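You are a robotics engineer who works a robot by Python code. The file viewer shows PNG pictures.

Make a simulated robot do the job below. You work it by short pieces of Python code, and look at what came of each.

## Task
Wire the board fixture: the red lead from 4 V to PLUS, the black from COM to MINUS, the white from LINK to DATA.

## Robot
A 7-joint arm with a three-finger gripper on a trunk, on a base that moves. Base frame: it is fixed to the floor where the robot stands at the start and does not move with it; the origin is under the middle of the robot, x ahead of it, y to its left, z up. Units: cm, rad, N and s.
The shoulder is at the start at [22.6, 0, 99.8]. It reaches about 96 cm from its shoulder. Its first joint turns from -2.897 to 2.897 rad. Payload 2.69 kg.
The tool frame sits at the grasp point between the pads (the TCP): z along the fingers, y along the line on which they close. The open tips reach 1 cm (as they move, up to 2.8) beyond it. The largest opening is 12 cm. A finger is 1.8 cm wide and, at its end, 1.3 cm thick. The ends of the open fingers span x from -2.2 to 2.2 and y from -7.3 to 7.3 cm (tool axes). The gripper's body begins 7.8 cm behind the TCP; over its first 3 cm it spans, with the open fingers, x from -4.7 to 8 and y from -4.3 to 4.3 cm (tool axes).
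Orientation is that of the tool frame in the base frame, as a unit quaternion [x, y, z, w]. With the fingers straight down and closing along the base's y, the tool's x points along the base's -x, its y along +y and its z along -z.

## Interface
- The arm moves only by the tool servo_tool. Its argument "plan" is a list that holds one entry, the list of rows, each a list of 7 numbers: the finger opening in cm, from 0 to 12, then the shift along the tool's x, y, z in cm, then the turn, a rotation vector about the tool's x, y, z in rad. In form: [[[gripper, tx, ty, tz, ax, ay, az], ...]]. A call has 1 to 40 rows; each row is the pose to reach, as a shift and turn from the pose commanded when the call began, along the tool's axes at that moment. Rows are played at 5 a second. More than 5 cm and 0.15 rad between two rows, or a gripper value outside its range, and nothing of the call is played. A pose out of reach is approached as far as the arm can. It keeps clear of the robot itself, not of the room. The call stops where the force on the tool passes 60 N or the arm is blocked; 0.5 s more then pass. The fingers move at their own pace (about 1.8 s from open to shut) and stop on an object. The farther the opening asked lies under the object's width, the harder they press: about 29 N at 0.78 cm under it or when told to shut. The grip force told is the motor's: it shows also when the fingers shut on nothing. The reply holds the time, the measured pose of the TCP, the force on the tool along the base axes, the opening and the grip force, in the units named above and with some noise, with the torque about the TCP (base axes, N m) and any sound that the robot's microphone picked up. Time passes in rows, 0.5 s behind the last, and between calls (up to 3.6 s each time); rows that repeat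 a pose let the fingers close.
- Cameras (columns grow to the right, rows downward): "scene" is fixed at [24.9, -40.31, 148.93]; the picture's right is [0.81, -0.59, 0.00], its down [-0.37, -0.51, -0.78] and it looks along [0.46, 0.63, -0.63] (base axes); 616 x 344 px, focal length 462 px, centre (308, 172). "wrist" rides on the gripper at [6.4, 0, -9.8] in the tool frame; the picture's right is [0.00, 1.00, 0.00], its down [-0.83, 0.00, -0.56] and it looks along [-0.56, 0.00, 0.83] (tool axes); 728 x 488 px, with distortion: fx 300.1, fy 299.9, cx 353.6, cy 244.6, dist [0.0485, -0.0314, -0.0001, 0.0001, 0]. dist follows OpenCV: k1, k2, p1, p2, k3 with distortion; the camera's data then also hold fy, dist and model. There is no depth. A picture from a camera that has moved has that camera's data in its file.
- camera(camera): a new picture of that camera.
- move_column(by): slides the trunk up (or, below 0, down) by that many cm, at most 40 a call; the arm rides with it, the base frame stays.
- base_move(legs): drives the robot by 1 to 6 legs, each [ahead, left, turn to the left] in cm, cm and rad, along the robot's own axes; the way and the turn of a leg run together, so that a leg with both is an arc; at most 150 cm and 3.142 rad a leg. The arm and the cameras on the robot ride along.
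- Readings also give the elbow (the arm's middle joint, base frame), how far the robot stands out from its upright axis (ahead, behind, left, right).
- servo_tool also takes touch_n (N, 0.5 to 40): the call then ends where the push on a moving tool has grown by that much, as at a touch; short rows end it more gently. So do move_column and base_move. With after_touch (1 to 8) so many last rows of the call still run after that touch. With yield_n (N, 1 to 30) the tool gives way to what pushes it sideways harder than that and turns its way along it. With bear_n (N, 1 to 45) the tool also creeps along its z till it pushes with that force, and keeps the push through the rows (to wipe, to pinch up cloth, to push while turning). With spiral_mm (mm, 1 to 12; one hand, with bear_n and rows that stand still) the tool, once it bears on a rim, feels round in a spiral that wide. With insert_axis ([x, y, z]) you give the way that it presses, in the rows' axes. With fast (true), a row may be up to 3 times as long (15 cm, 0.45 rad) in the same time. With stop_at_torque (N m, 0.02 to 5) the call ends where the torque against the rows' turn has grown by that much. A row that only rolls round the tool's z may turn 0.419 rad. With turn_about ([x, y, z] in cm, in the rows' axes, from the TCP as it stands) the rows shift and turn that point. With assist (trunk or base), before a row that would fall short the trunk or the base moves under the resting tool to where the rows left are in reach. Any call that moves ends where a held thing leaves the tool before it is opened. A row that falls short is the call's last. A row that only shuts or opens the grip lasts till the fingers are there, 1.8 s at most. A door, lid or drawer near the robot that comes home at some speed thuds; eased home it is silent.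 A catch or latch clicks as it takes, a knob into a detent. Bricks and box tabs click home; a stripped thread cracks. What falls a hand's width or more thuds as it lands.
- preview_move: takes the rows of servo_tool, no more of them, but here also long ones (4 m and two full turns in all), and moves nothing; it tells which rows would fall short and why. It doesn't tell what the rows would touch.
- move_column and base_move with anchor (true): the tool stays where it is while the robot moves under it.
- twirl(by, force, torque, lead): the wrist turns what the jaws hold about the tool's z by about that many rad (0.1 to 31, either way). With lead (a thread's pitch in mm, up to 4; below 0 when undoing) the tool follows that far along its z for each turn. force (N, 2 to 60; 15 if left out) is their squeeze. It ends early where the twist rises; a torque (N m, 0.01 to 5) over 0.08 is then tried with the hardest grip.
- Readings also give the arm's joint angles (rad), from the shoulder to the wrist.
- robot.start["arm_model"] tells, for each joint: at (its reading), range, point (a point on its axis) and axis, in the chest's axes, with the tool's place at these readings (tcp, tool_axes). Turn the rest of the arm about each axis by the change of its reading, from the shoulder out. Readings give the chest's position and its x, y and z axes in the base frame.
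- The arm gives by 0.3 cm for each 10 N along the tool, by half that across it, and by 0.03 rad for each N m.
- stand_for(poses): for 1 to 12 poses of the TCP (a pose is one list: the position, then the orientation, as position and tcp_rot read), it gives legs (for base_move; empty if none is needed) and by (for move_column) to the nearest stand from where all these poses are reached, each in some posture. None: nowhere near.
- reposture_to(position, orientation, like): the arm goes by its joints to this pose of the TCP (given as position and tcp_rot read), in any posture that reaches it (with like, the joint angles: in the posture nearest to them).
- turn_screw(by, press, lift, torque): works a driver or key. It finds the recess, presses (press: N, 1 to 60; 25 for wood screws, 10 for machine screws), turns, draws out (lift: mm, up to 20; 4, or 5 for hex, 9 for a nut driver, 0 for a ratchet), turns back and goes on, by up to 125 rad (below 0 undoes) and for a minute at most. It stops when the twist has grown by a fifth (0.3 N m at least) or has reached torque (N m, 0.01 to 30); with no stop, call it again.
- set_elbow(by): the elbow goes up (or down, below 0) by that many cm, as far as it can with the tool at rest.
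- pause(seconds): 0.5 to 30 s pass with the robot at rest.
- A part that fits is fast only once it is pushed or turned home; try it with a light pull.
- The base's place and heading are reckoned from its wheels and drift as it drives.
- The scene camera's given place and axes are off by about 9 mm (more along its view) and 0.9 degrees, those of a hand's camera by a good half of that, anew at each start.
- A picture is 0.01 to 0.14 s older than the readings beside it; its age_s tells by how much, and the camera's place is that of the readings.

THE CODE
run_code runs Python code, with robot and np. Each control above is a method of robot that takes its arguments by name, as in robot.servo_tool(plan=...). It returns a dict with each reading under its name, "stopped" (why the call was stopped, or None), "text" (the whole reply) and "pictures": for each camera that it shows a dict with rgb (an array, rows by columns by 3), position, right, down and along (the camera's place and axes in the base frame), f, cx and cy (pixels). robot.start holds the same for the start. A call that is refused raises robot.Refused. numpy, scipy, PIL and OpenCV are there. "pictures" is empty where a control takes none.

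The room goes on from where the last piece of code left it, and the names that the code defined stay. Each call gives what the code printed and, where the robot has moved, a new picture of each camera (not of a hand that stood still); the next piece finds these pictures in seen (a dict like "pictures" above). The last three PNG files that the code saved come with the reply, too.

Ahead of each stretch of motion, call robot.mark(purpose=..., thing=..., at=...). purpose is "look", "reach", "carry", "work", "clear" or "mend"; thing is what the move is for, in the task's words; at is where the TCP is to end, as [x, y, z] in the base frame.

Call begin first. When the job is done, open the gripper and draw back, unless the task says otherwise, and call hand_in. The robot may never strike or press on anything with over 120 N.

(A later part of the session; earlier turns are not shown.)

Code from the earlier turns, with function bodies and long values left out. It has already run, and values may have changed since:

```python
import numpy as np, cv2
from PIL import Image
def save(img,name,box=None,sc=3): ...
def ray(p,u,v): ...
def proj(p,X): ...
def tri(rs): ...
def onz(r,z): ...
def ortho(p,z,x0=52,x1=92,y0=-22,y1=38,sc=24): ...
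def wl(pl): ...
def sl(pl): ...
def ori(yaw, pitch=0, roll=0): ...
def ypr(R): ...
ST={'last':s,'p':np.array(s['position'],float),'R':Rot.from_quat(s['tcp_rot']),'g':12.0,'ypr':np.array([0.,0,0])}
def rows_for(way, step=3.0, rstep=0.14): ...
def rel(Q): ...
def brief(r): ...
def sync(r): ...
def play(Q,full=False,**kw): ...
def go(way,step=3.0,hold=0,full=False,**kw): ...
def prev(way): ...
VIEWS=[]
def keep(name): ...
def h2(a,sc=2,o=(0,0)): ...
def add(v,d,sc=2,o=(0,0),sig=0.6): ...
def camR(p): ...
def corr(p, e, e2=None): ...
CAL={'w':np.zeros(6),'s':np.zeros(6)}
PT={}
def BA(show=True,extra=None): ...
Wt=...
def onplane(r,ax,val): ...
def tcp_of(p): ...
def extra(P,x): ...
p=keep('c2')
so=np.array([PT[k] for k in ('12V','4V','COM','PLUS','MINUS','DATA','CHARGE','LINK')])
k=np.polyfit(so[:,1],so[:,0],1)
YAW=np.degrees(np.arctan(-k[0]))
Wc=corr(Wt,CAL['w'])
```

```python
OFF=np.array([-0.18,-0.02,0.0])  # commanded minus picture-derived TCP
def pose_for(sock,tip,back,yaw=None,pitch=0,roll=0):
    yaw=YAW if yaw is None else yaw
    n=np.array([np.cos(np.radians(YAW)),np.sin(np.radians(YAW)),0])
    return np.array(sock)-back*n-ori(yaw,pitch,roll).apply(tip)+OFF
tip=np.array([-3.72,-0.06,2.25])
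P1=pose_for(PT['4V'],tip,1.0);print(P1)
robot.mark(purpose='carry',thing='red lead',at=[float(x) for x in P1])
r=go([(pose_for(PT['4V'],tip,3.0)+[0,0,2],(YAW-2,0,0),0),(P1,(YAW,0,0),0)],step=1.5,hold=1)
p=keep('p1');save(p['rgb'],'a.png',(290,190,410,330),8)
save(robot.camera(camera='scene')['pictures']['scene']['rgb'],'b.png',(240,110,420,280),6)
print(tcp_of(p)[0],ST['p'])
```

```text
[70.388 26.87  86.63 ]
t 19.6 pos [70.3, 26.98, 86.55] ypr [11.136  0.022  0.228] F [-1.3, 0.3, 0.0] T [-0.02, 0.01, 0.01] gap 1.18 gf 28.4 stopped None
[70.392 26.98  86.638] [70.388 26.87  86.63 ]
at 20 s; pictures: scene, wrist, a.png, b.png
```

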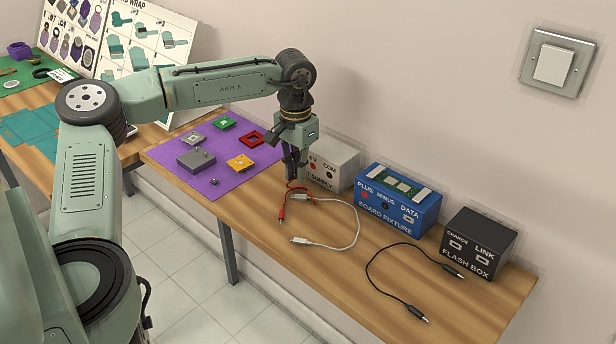

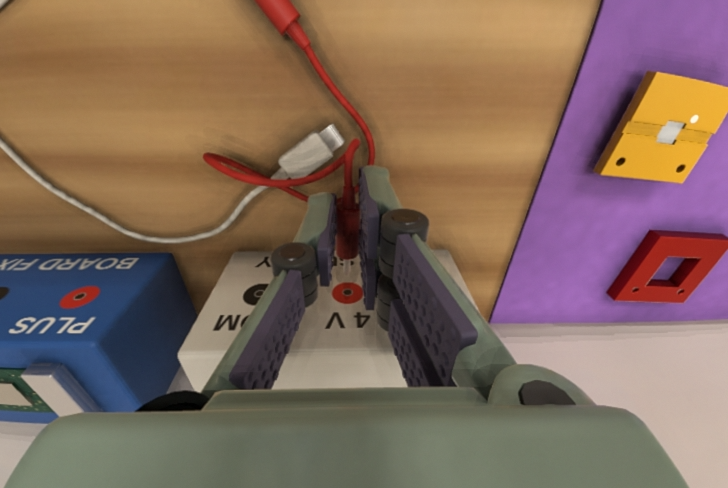

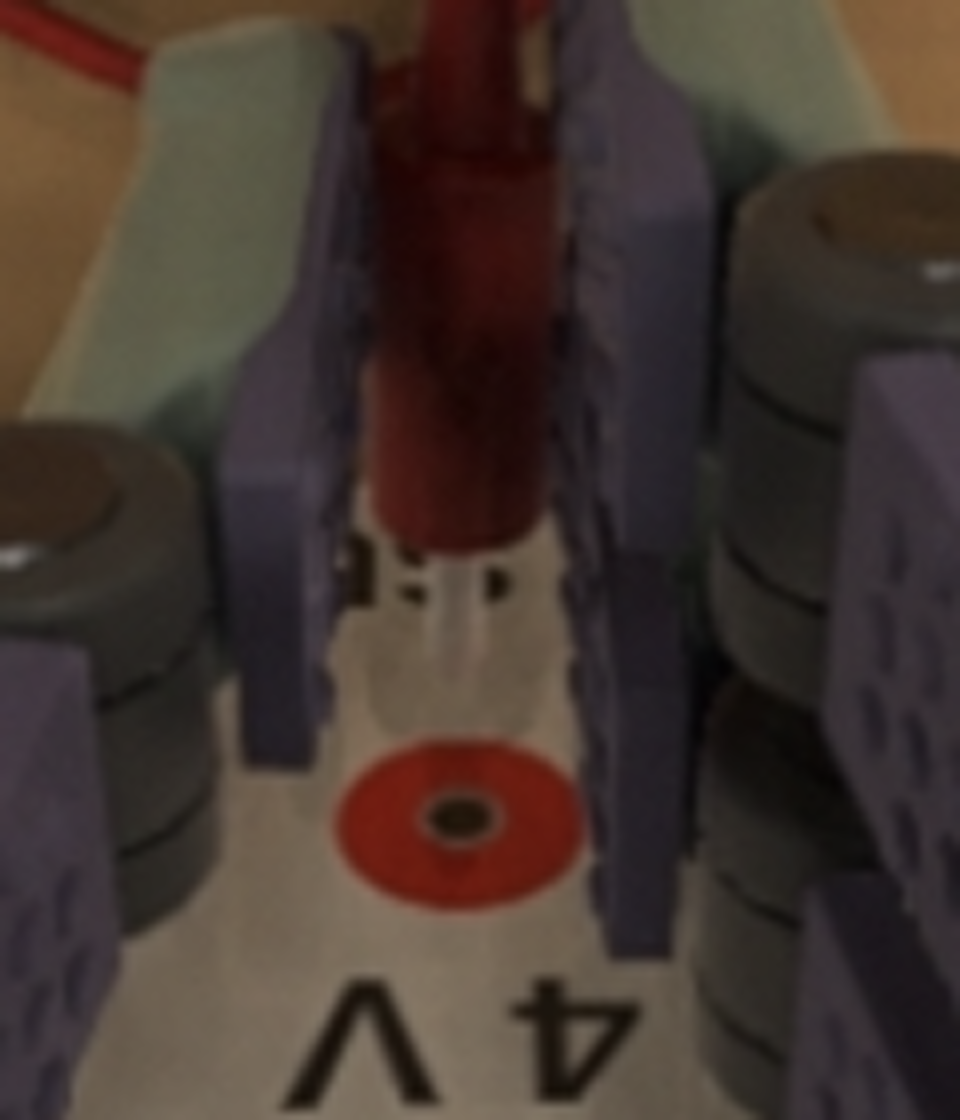

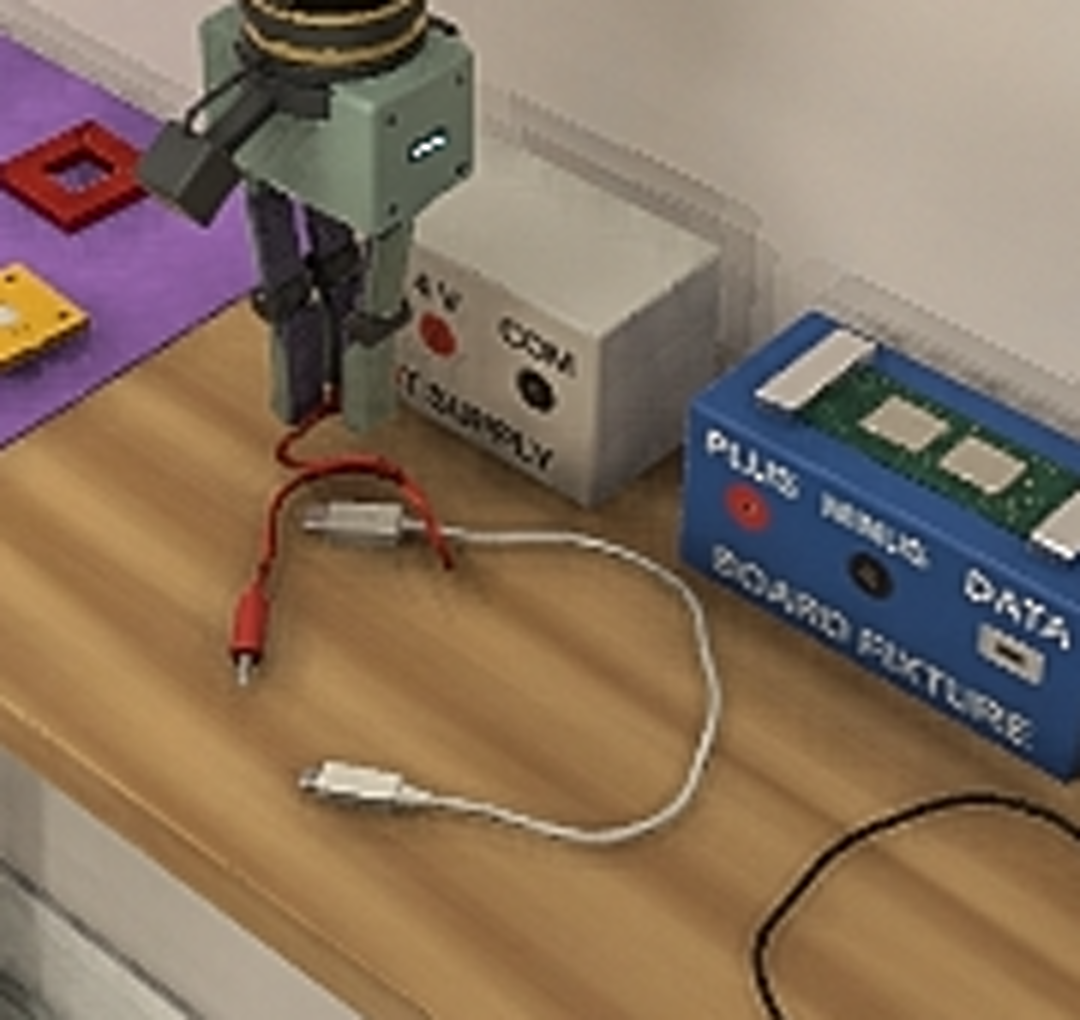

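```python
add('p1',{'4V':(461,818)},8,(290,190),0.3)
add('p1',{'PLUS':(81,297),'fixBL':(171,253),'supBR':(233,252),'supTR':(179,357)},1,sig=0.8)
C=BA(show=False,extra=extra);Wc=corr(Wt,CAL['w'])
def intool(name,X):
    c=C[name];R=camR(c)*camR(Wc).inv();t=c['position']-R.apply(Wc['position']);return R.inv().apply(np.array(X)-t)
print(PT['4V'],intool('p1',PT['4V']))
for k_,a in {'tip':(473,945),'rear':(478,478)}.items(): print(k_,onplane(ray(Wc,*h2(a,7,(280,140))),2,2.25))
print(onplane(ray(Wc,*h2((455,680),8,(290,190))),2,2.25))
```

```text
wrist [ 0.098  0.069 -0.869] [0.267 0.737 0.376] +- [0.039 0.049 0.06 ] [0.102 0.098 0.128]
scene [ 0.476 -0.813  0.28 ] [ 0.243 -0.357  0.266]
rms 0.487052913812295 [(('scene', 'wB tip'), np.float64(1.4)), (('c2', 'supTR'), np.float64(1.4)), (('c2', 'flBL'), np.float64(1.1)), (('p1', 'supTR'), np.float64(1.0)), (('p1', 'supBR'), np.float64(1.0))]
[75.218 27.826 84.417] [-4.936 -0.062  2.206]
tip [-3.715 -0.058  2.25 ]
rear [ 0.349 -0.002  2.25 ]
[-3.714 -0.096  2.25 ]
at 20 s; pictures: none, as the robot has not moved
```

```python
N=np.array([np.cos(np.radians(YAW)),np.sin(np.radians(YAW)),0]);Lf=np.array([-N[1],N[0],0])
def fr(r):
    F=np.array(r['force']);return np.array([F@N,F@Lf,F[2]])
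def line(d,step,g=None,hold=0,**kw):
    n=max(1,int(np.ceil(np.linalg.norm(d)/step)));g=ST['g'] if g is None else g
    Q=np.array([np.r_[ST['p']+np.array(d)*(i+1)/n,ST['ypr'],g] for i in range(n)]+[np.r_[ST['p']+np.array(d),ST['ypr'],g]]*hold)
    return play(Q,**kw)
Ps=ST['p'].copy()
robot.mark(purpose='work',thing='red lead',at=[float(x) for x in Ps+2.65*N])
r=line(2.7*N+[0,0,0.02],0.25,touch_n=6)
print('advance',(np.array(r['position'])-Ps)@N,'F',fr(r))
p=keep('i1');save(p['rgb'],'a.png',(290,190,410,330),8);print((tcp_of(p)[0]-tcp_of(VIEWS[-2]['p'])[0])@np.array([N,Lf,[0,0,1]]).T)
```

```text
t: 21.8
position: [71.74, 27.1, 86.69]
tcp_rot: [-0.098, 0.995, 0.003, 0.001]
force: [-0.2, 2.9, 1.4]
ft_torque: [0.08, -0.04, 0.06]
finger_gap: 1.18
gripper_force: 29.1
joint angles: [-1.281, 1.859, 1.607, 1.524, -1.854, -1.548, -0.431]
elbow: [35.8, 32.41, 109.78]
joints allow a turn about the tool's z of: [3.491, -2.618]
trunk travel left (down, up): [-57.6, 3.7]
robot x, y, heading: [-0.15, -0.3, -0.0]
stands out: [76.6, 30.6, 39.0, 30.6]
chest position: [12.69, 0.0, 99.96]
chest axes: [[1.0, 0.0001, 0.0002], [-0.0001, 1.0, -0.0001], [-0.0002, 0.0001, 1.0]]
stopped in row 8: the force on the tool changed by as much as was asked; the commanded pose now lies on the row's line, as far along as the tool got
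advance 1.3708356917497442 F [0.373 2.883 1.4  ]
[ 1.381 -0.167 -0.117]
at 22 s; pictures: scene, wrist, a.png
```

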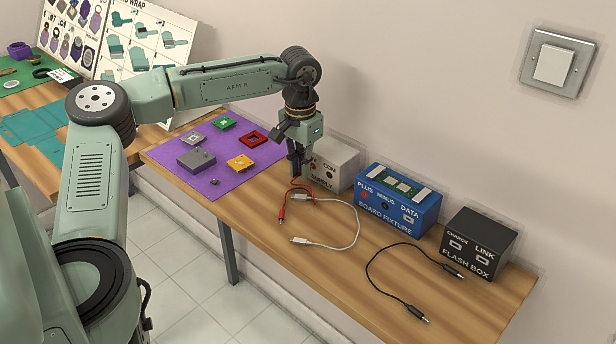

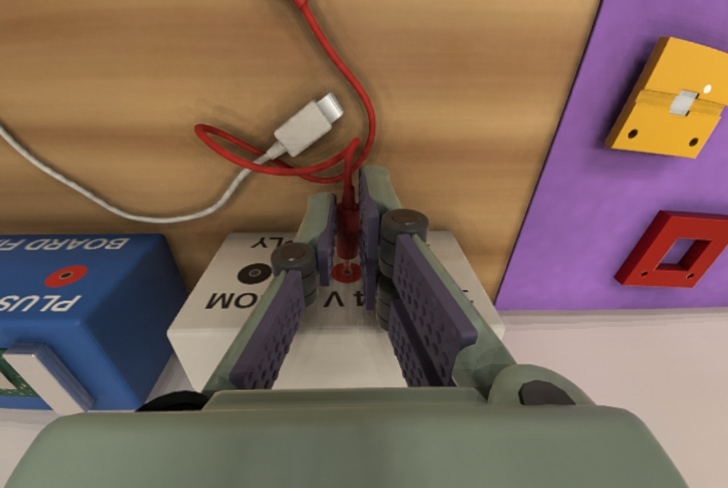

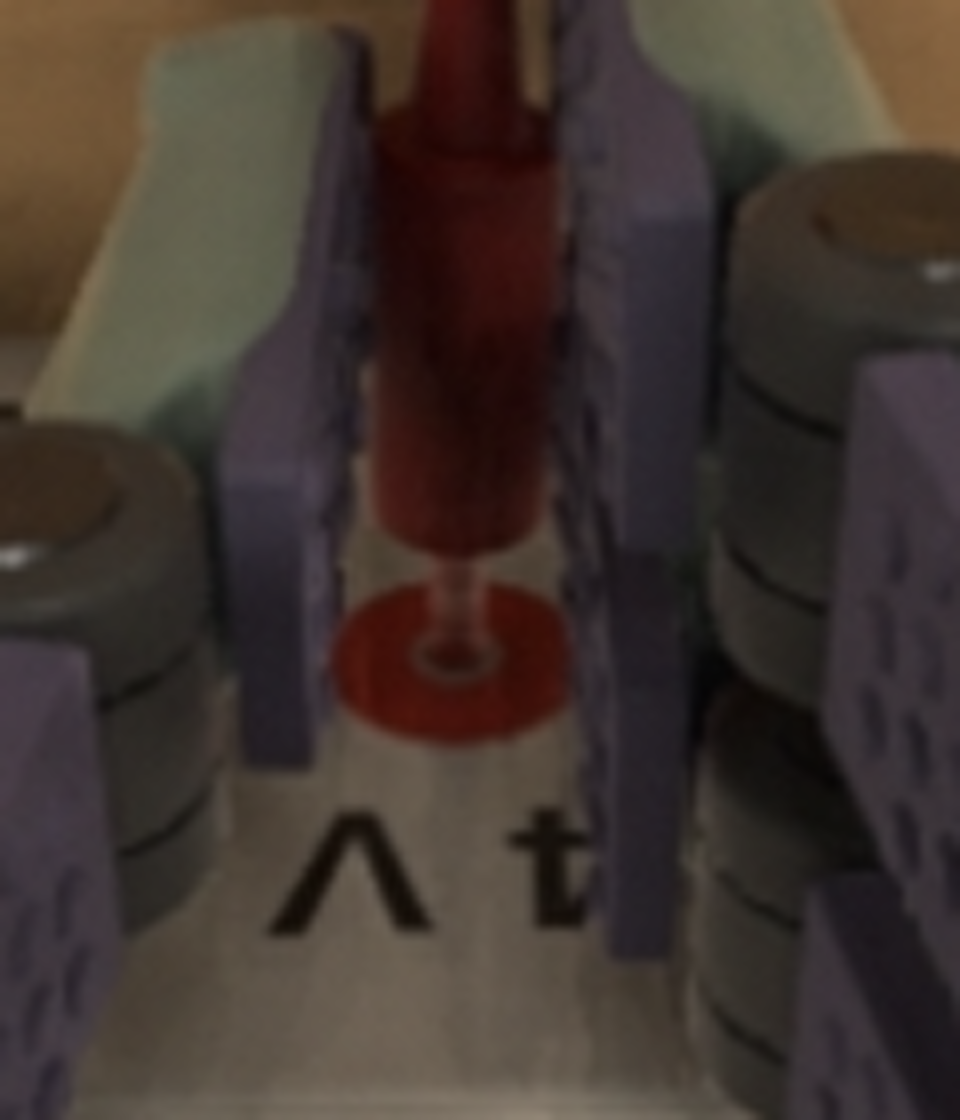

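```python
r=line(1.6*N+0.08*Lf+[0,0,-0.02],0.15,touch_n=20,hold=1)
print('advance',(np.array(r['position'])-Ps)@N,'F',fr(r))
p=keep('i2');save(p['rgb'],'a.png',(290,190,410,330),8);print((tcp_of(p)[0]-tcp_of(VIEWS[-3]['p'])[0])@np.array([N,Lf,[0,0,1]]).T)
```

```text
t 24.4 pos [72.89, 27.46, 86.88] ypr [11.135 -0.364 -0.195] F [-10.6, -3.5, 3.1] T [-0.05, 0.19, 0.01] gap 1.18 gf 28.7 stopped None
advance 2.5691128144416306 F [-11.081  -1.353   3.1  ]
[ 2.664 -0.041  0.092]
at 24 s; pictures: scene, wrist, a.png
```

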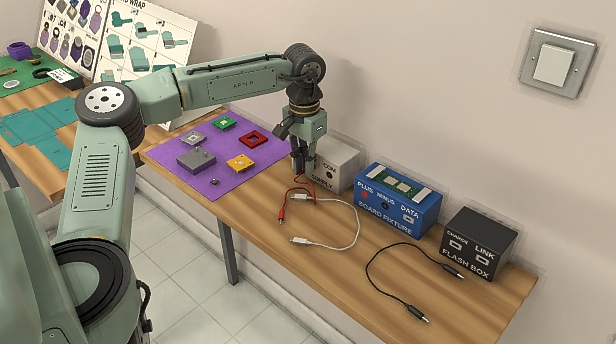

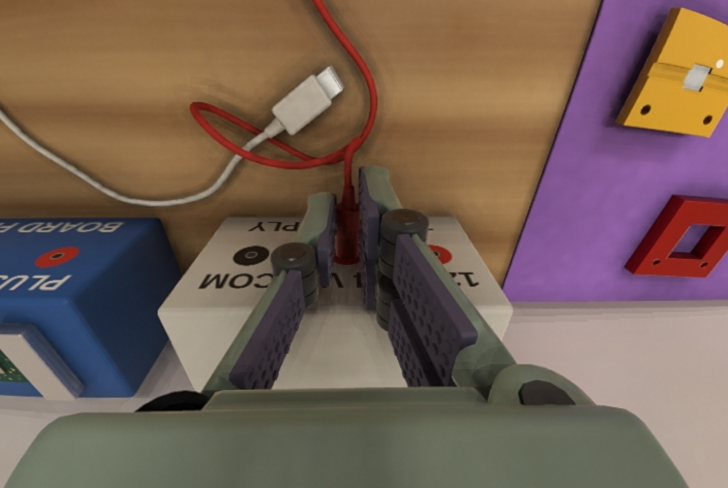

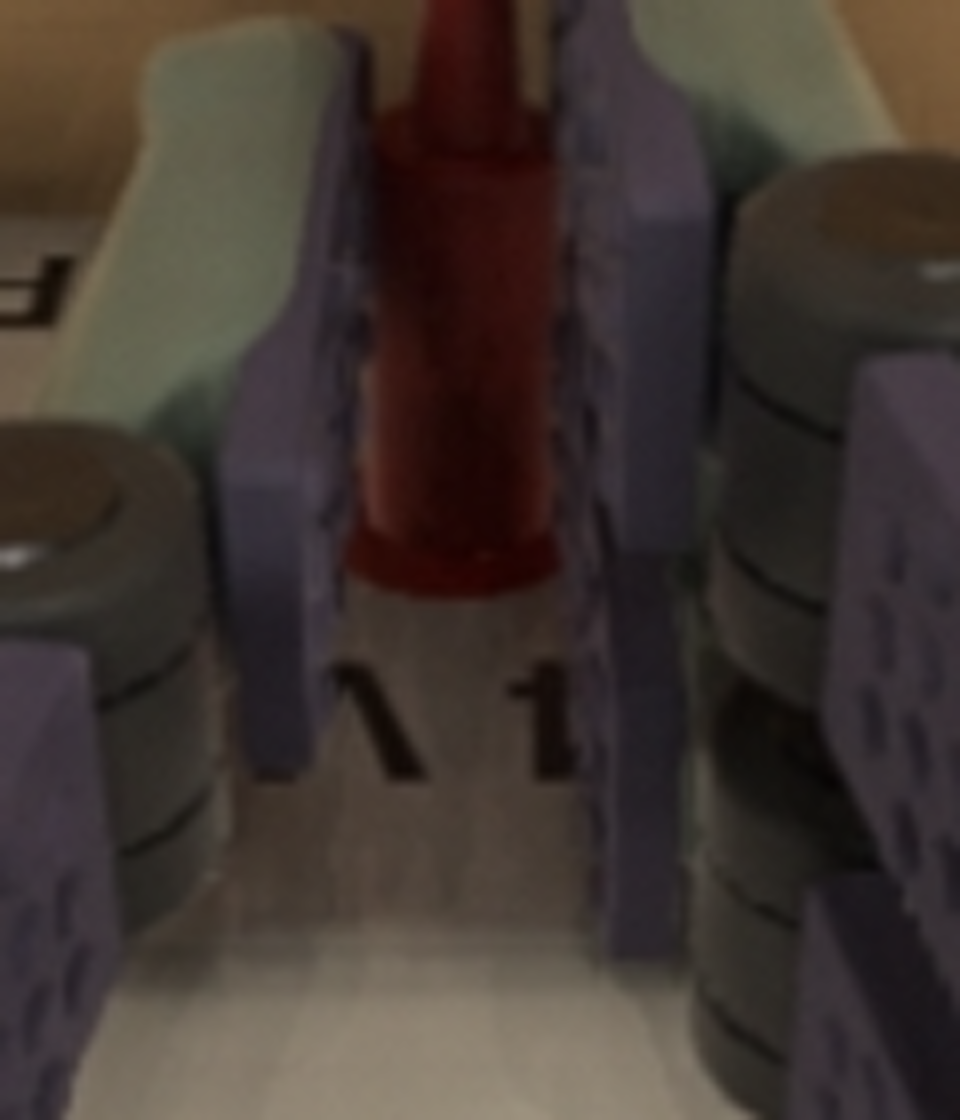

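```python
r=line(0.22*N,0.08,touch_n=14,hold=2)
print('advance',(np.array(r['position'])-Ps)@N,'F',fr(r))
p=keep('i3');save(p['rgb'],'a.png',(290,190,410,330),8);print((tcp_of(p)[0]-tcp_of(VIEWS[-4]['p'])[0])@np.array([N,Lf,[0,0,1]]).T)
```

```text
t 25.6 pos [72.91, 27.46, 86.9] ypr [11.248 -0.832 -0.264] F [-18.4, -4.7, 3.2] T [-0.1, 0.31, 0.0] gap 1.18 gf 28.8 stopped None
advance 2.5887241959490495 F [-18.964  -0.999   3.2  ]
[ 2.522 -0.158  0.174]
at 26 s; pictures: scene, wrist, a.png
```

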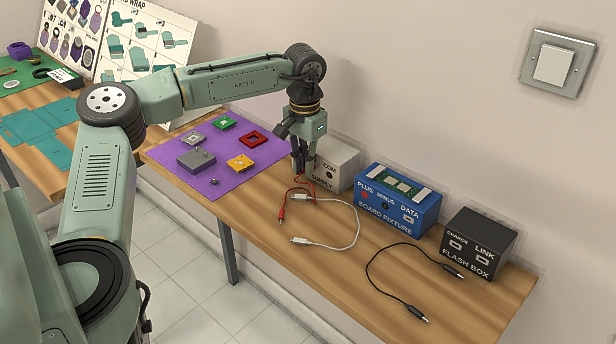

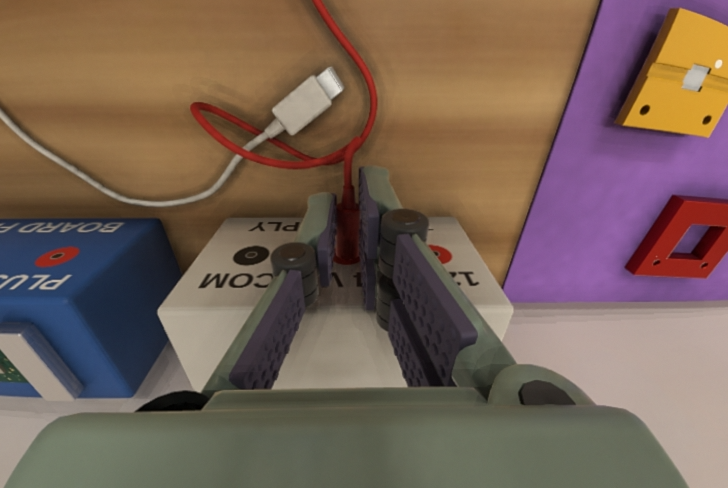

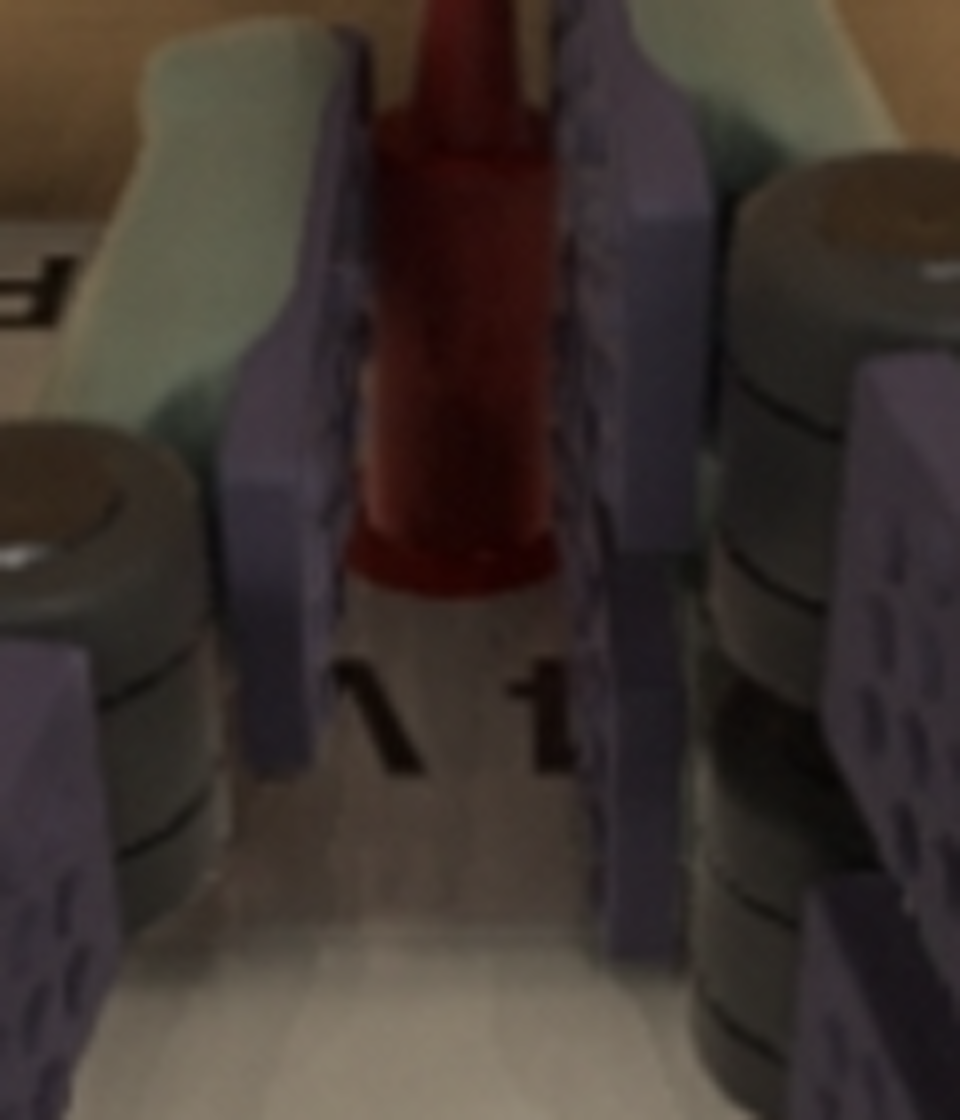

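```python
print(onplane(ray(Wc,*h2((455,597),8,(290,190))),2,2.25-0.88),onplane(ray(Wc,*h2((455,555),8,(290,190))),2,2.25-0.6))
r=line(-0.6*N,0.2,hold=3)
print('advance',(np.array(r['position'])-Ps)@N,'F',fr(r))
p=keep('i4');save(p['rgb'],'a.png',(290,190,410,330),8)
```

```text
[-2.331 -0.083  1.37 ] [-2.211 -0.084  1.65 ]
t 26.8 pos [72.87, 27.44, 86.85] ypr [11.25  -0.034 -0.342] F [-2.3, -0.6, 1.9] T [-0.05, -0.01, 0.03] gap 1.18 gf 29.0 stopped None
advance 2.545577950377819 F [-2.373 -0.137  1.9  ]
at 27 s; pictures: scene, wrist, a.png
```

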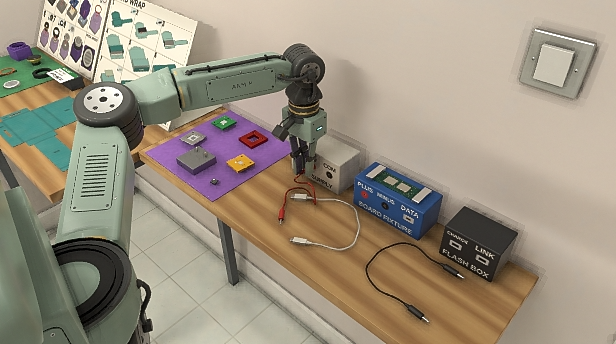

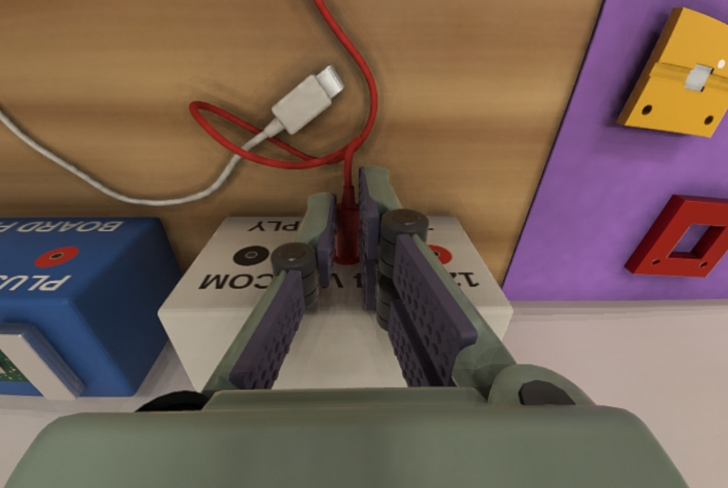

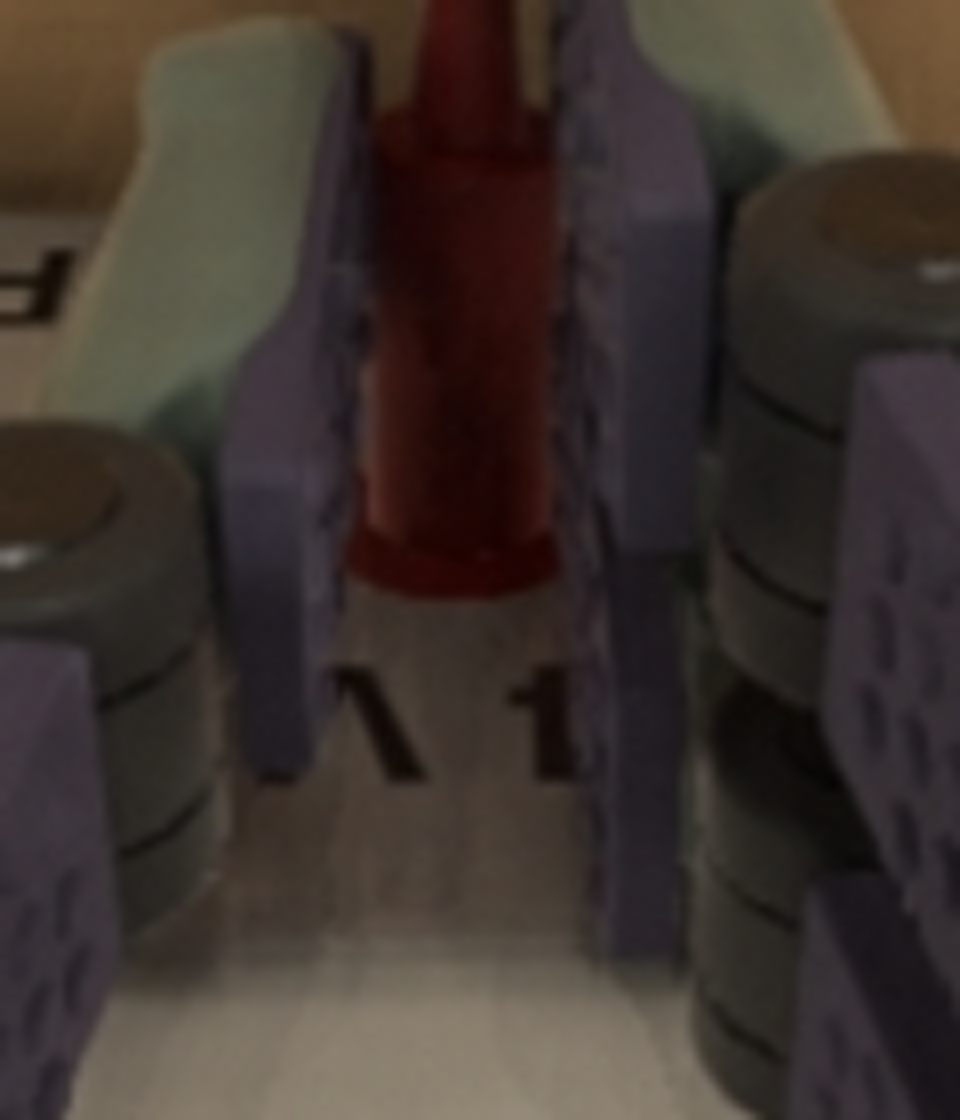

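```python
r=line(-0.16*N,0.2,hold=2)
print('advance',(np.array(r['position'])-Ps)@N,'F',fr(r))
p=keep('i5');save(p['rgb'],'a.png',(290,190,410,330),8)
C=BA(show=False,extra=extra)
V={v['name']:v['p'] for v in VIEWS}
Image.fromarray(ortho(corr(V['p1'],CAL['w']),80.5,52,82,2,36,36)).save('b.png')
```

```text
t 27.5 pos [72.86, 27.43, 86.83] ypr [11.365  0.559 -0.171] F [3.3, 1.8, 2.3] T [0.06, -0.09, 0.09] gap 1.18 gf 29.2 stopped None
advance 2.533810518345905 F [3.589 1.118 2.3  ]
wrist [ 0.098  0.069 -0.869] [0.267 0.737 0.376] +- [0.039 0.049 0.06 ] [0.102 0.098 0.128]
scene [ 0.476 -0.813  0.28 ] [ 0.243 -0.357  0.266]
rms 0.487052913812295 [(('scene', 'wB tip'), np.float64(1.4)), (('c2', 'supTR'), np.float64(1.4)), (('c2', 'flBL'), np.float64(1.1)), (('p1', 'supTR'), np.float64(1.0)), (('p1', 'supBR'), np.float64(1.0))]
at 28 s; pictures: scene, wrist, a.png, b.png
```

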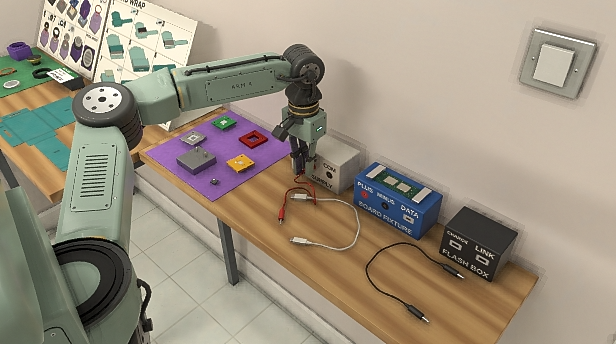

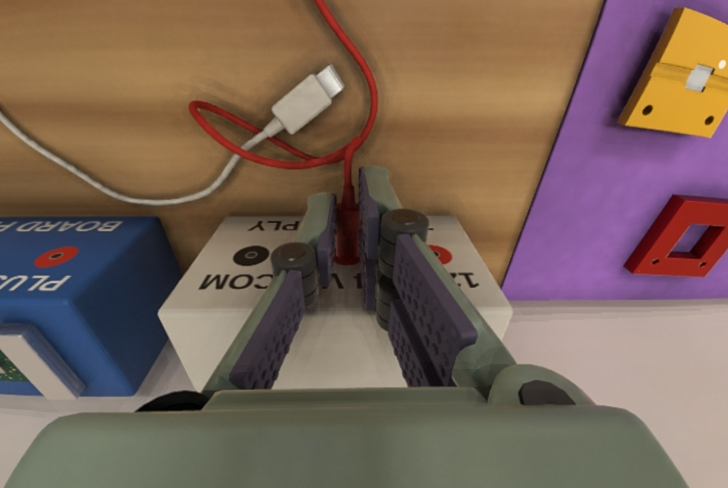

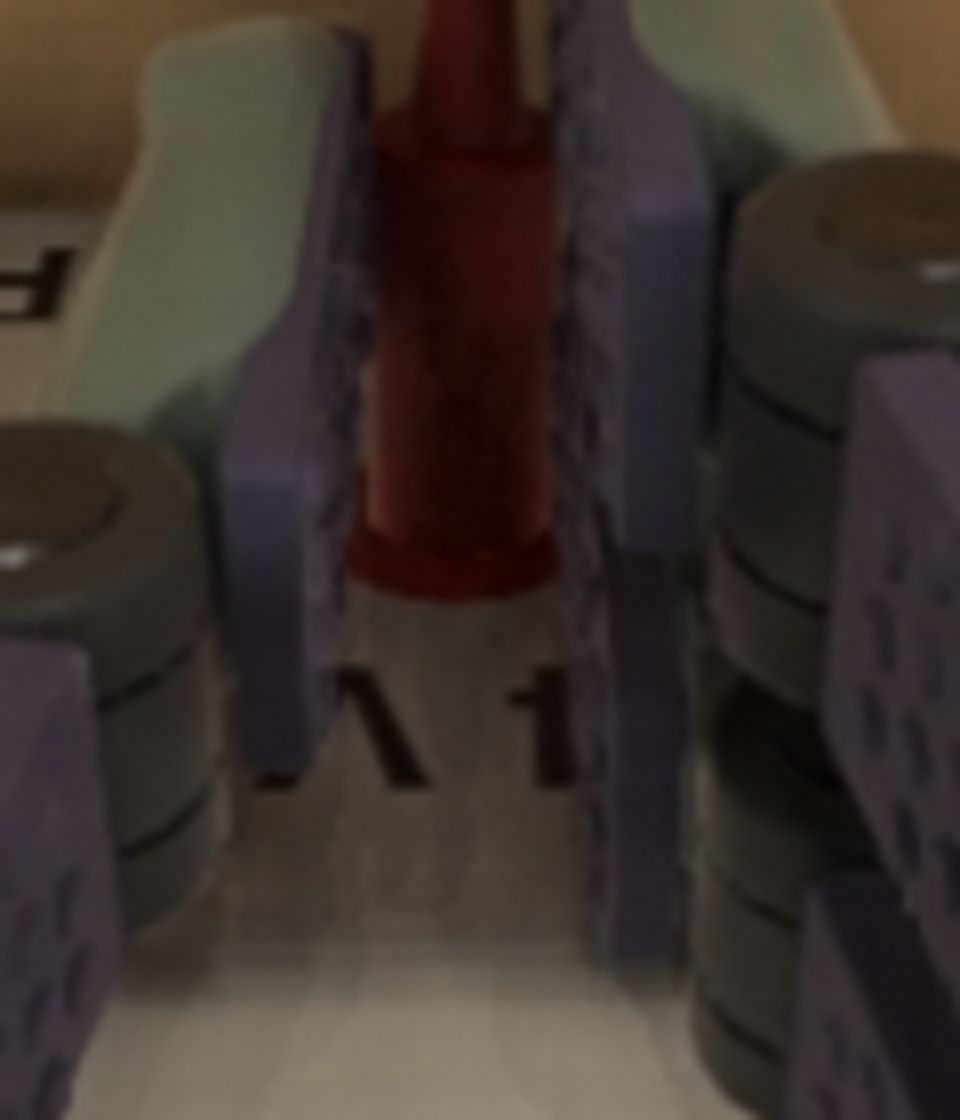

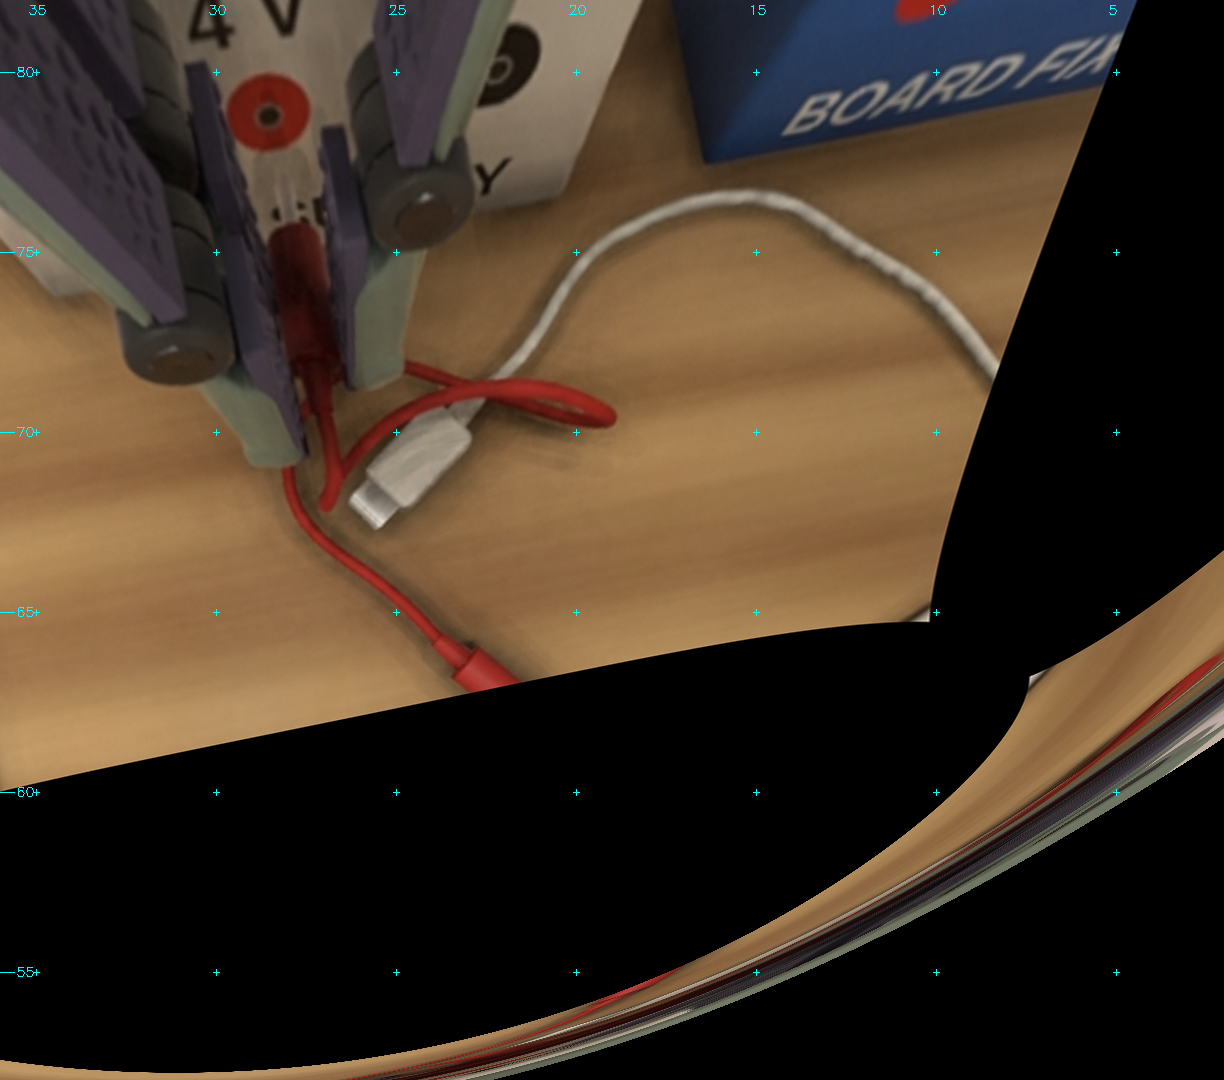

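```python
robot.mark(purpose='clear',thing='red lead',at=[71,25,92])
p0=ST['p']+0.1*N;a0=ST['ypr'].copy()
r=play(np.array([np.r_[p0,a0,2.6]]*3))
robot.mark(purpose='mend',thing='white lead',at=[72.5,10,89])
r=go([(p0-0.6*N+[0,0,3.5],a0,2.6),((70.5,22,93),(18,0,0),2.4),((71.5,10,89),(45,0,0),2.0)],step=2.5)
p=keep('m1');save(p['rgb'],'a.png',None,2)
Image.fromarray(ortho(corr(p,CAL['w']),80.2,52,82,-4,32,36)).save('b.png')
sc=robot.camera(camera='scene')['pictures']['scene'];save(sc['rgb'],'c.png',(240,110,420,280),6)
```

```text
t 28.2 pos [72.79, 27.39, 86.58] ypr [11.364 -0.365 -0.194] F [0.7, 0.2, 0.0] T [0.01, 0.02, 0.0] gap 2.66 gf 0.0 stopped None
t 30.5 pos [71.44, 9.93, 88.99] ypr [45.283 -0.282 -0.379] F [0.8, 0.2, 0.3] T [-0.02, 0.0, 0.02] gap 2.06 gf 0.0 stopped None
at 30 s; pictures: scene, wrist, a.png, b.png, c.png
```

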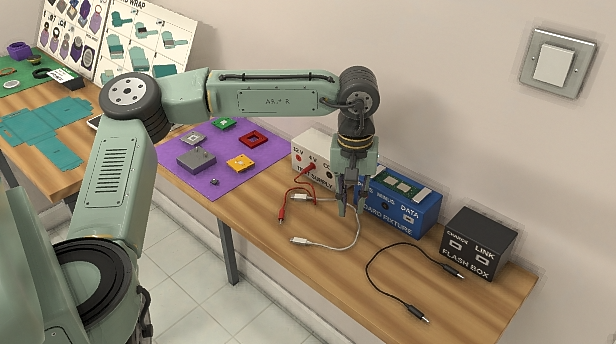

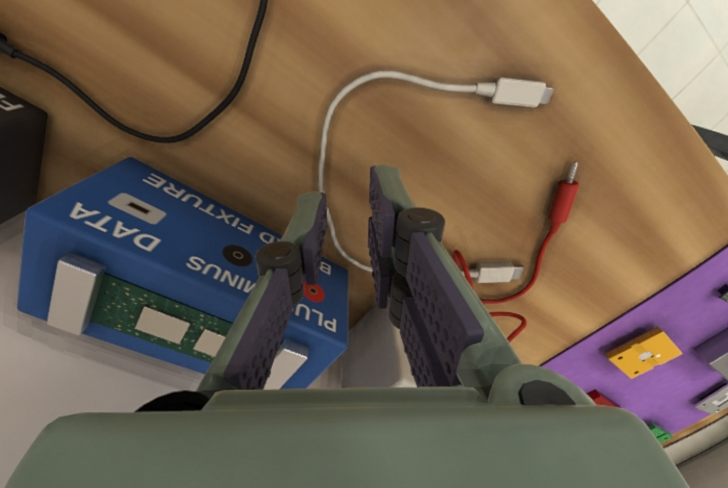

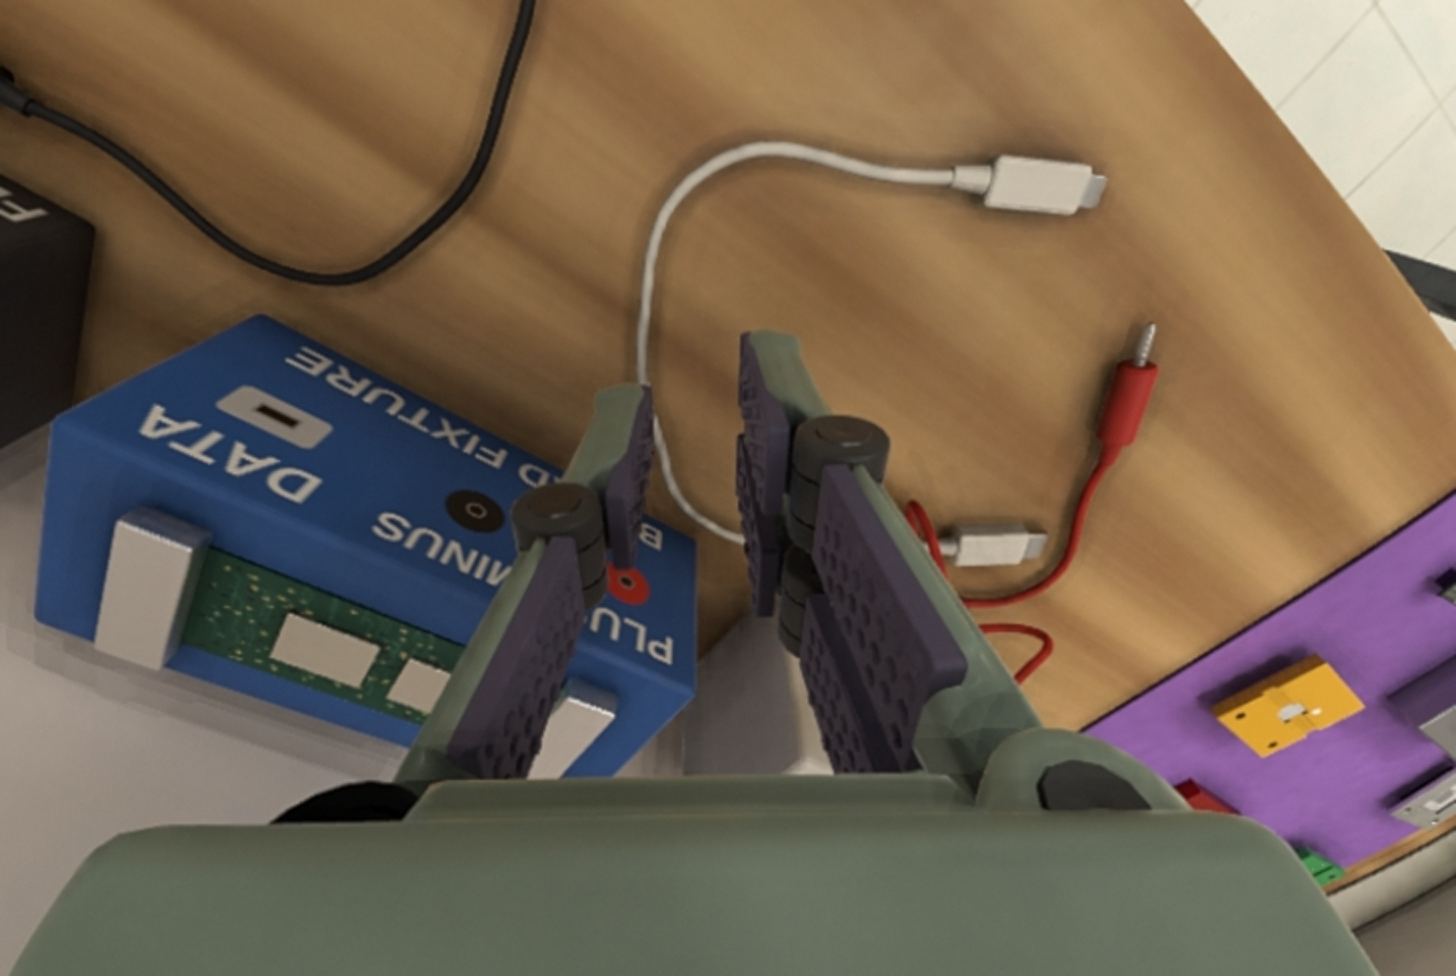

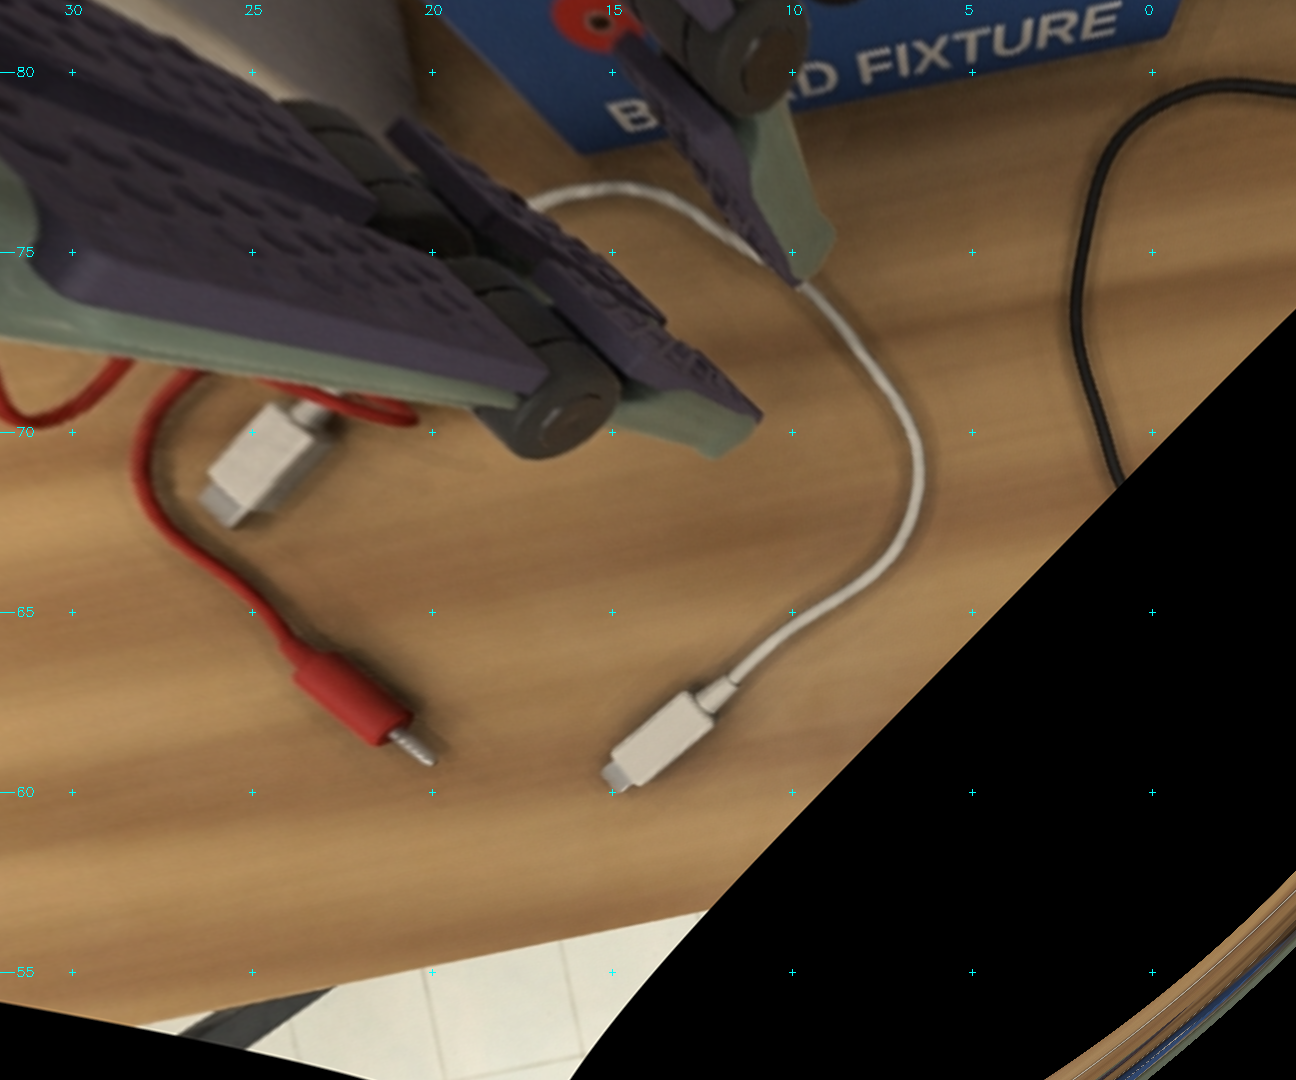

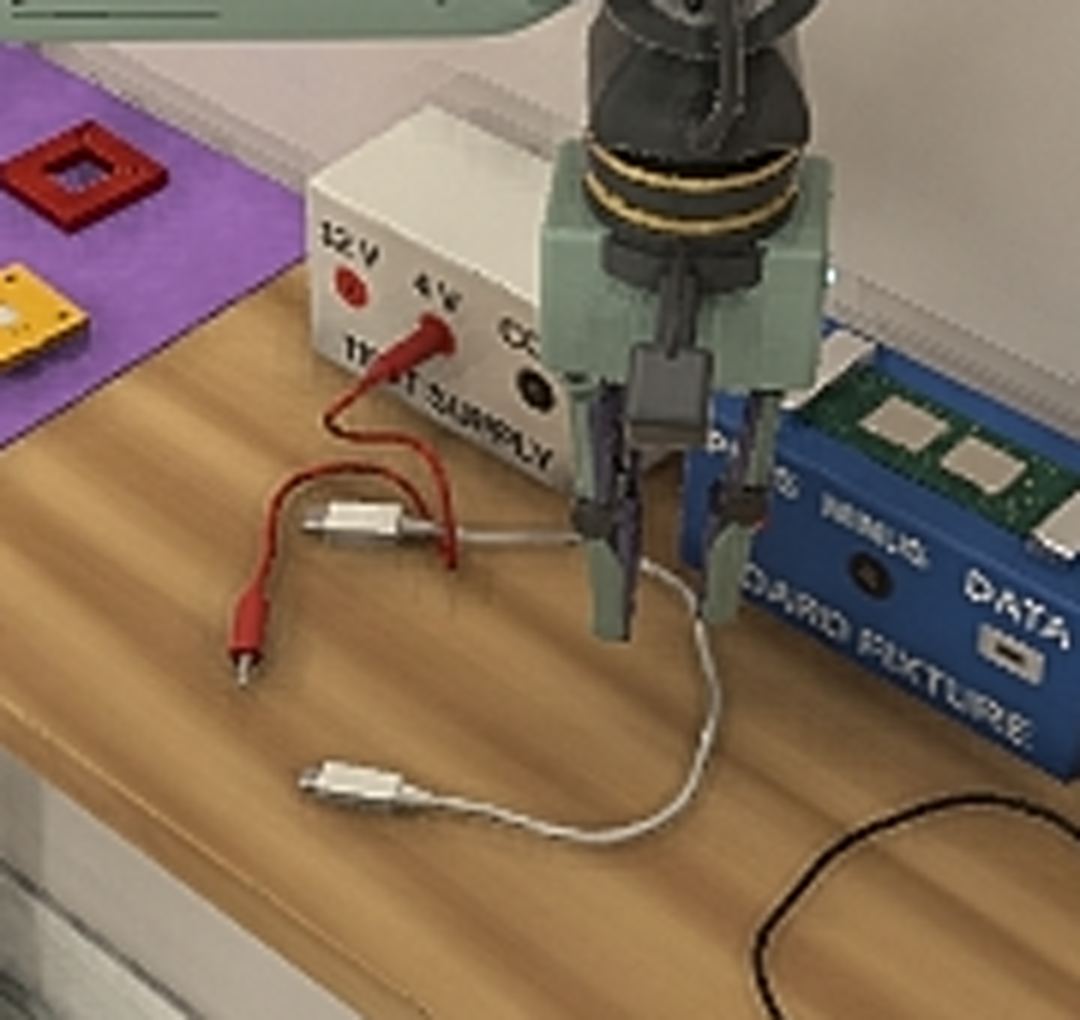

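```python
add('m1',{'DATA':(276,416),'MINUS':(476,510),'PLUS':(627,581),'fixBR':(262,315),'fixTR':(53,415)})
robot.mark(purpose='mend',thing='white lead',at=[73.1,8.9,82.9])
r=go([((73.0,8.9,85.5),(42,0,0),1.8),((73.05,8.95,82.92),(42,0,0),1.8)],step=1.2,touch_n=5)
p=keep('m2');save(p['rgb'],'a.png',(260,100,440,320),5)
```

```text
t 33.6 pos [73.09, 8.95, 82.87] ypr [42.09  -0.379 -0.346] F [-0.5, 0.6, 0.1] T [0.0, 0.02, 0.0] gap 1.92 gf 0.0 stopped None
at 34 s; pictures: scene, wrist, a.png
```

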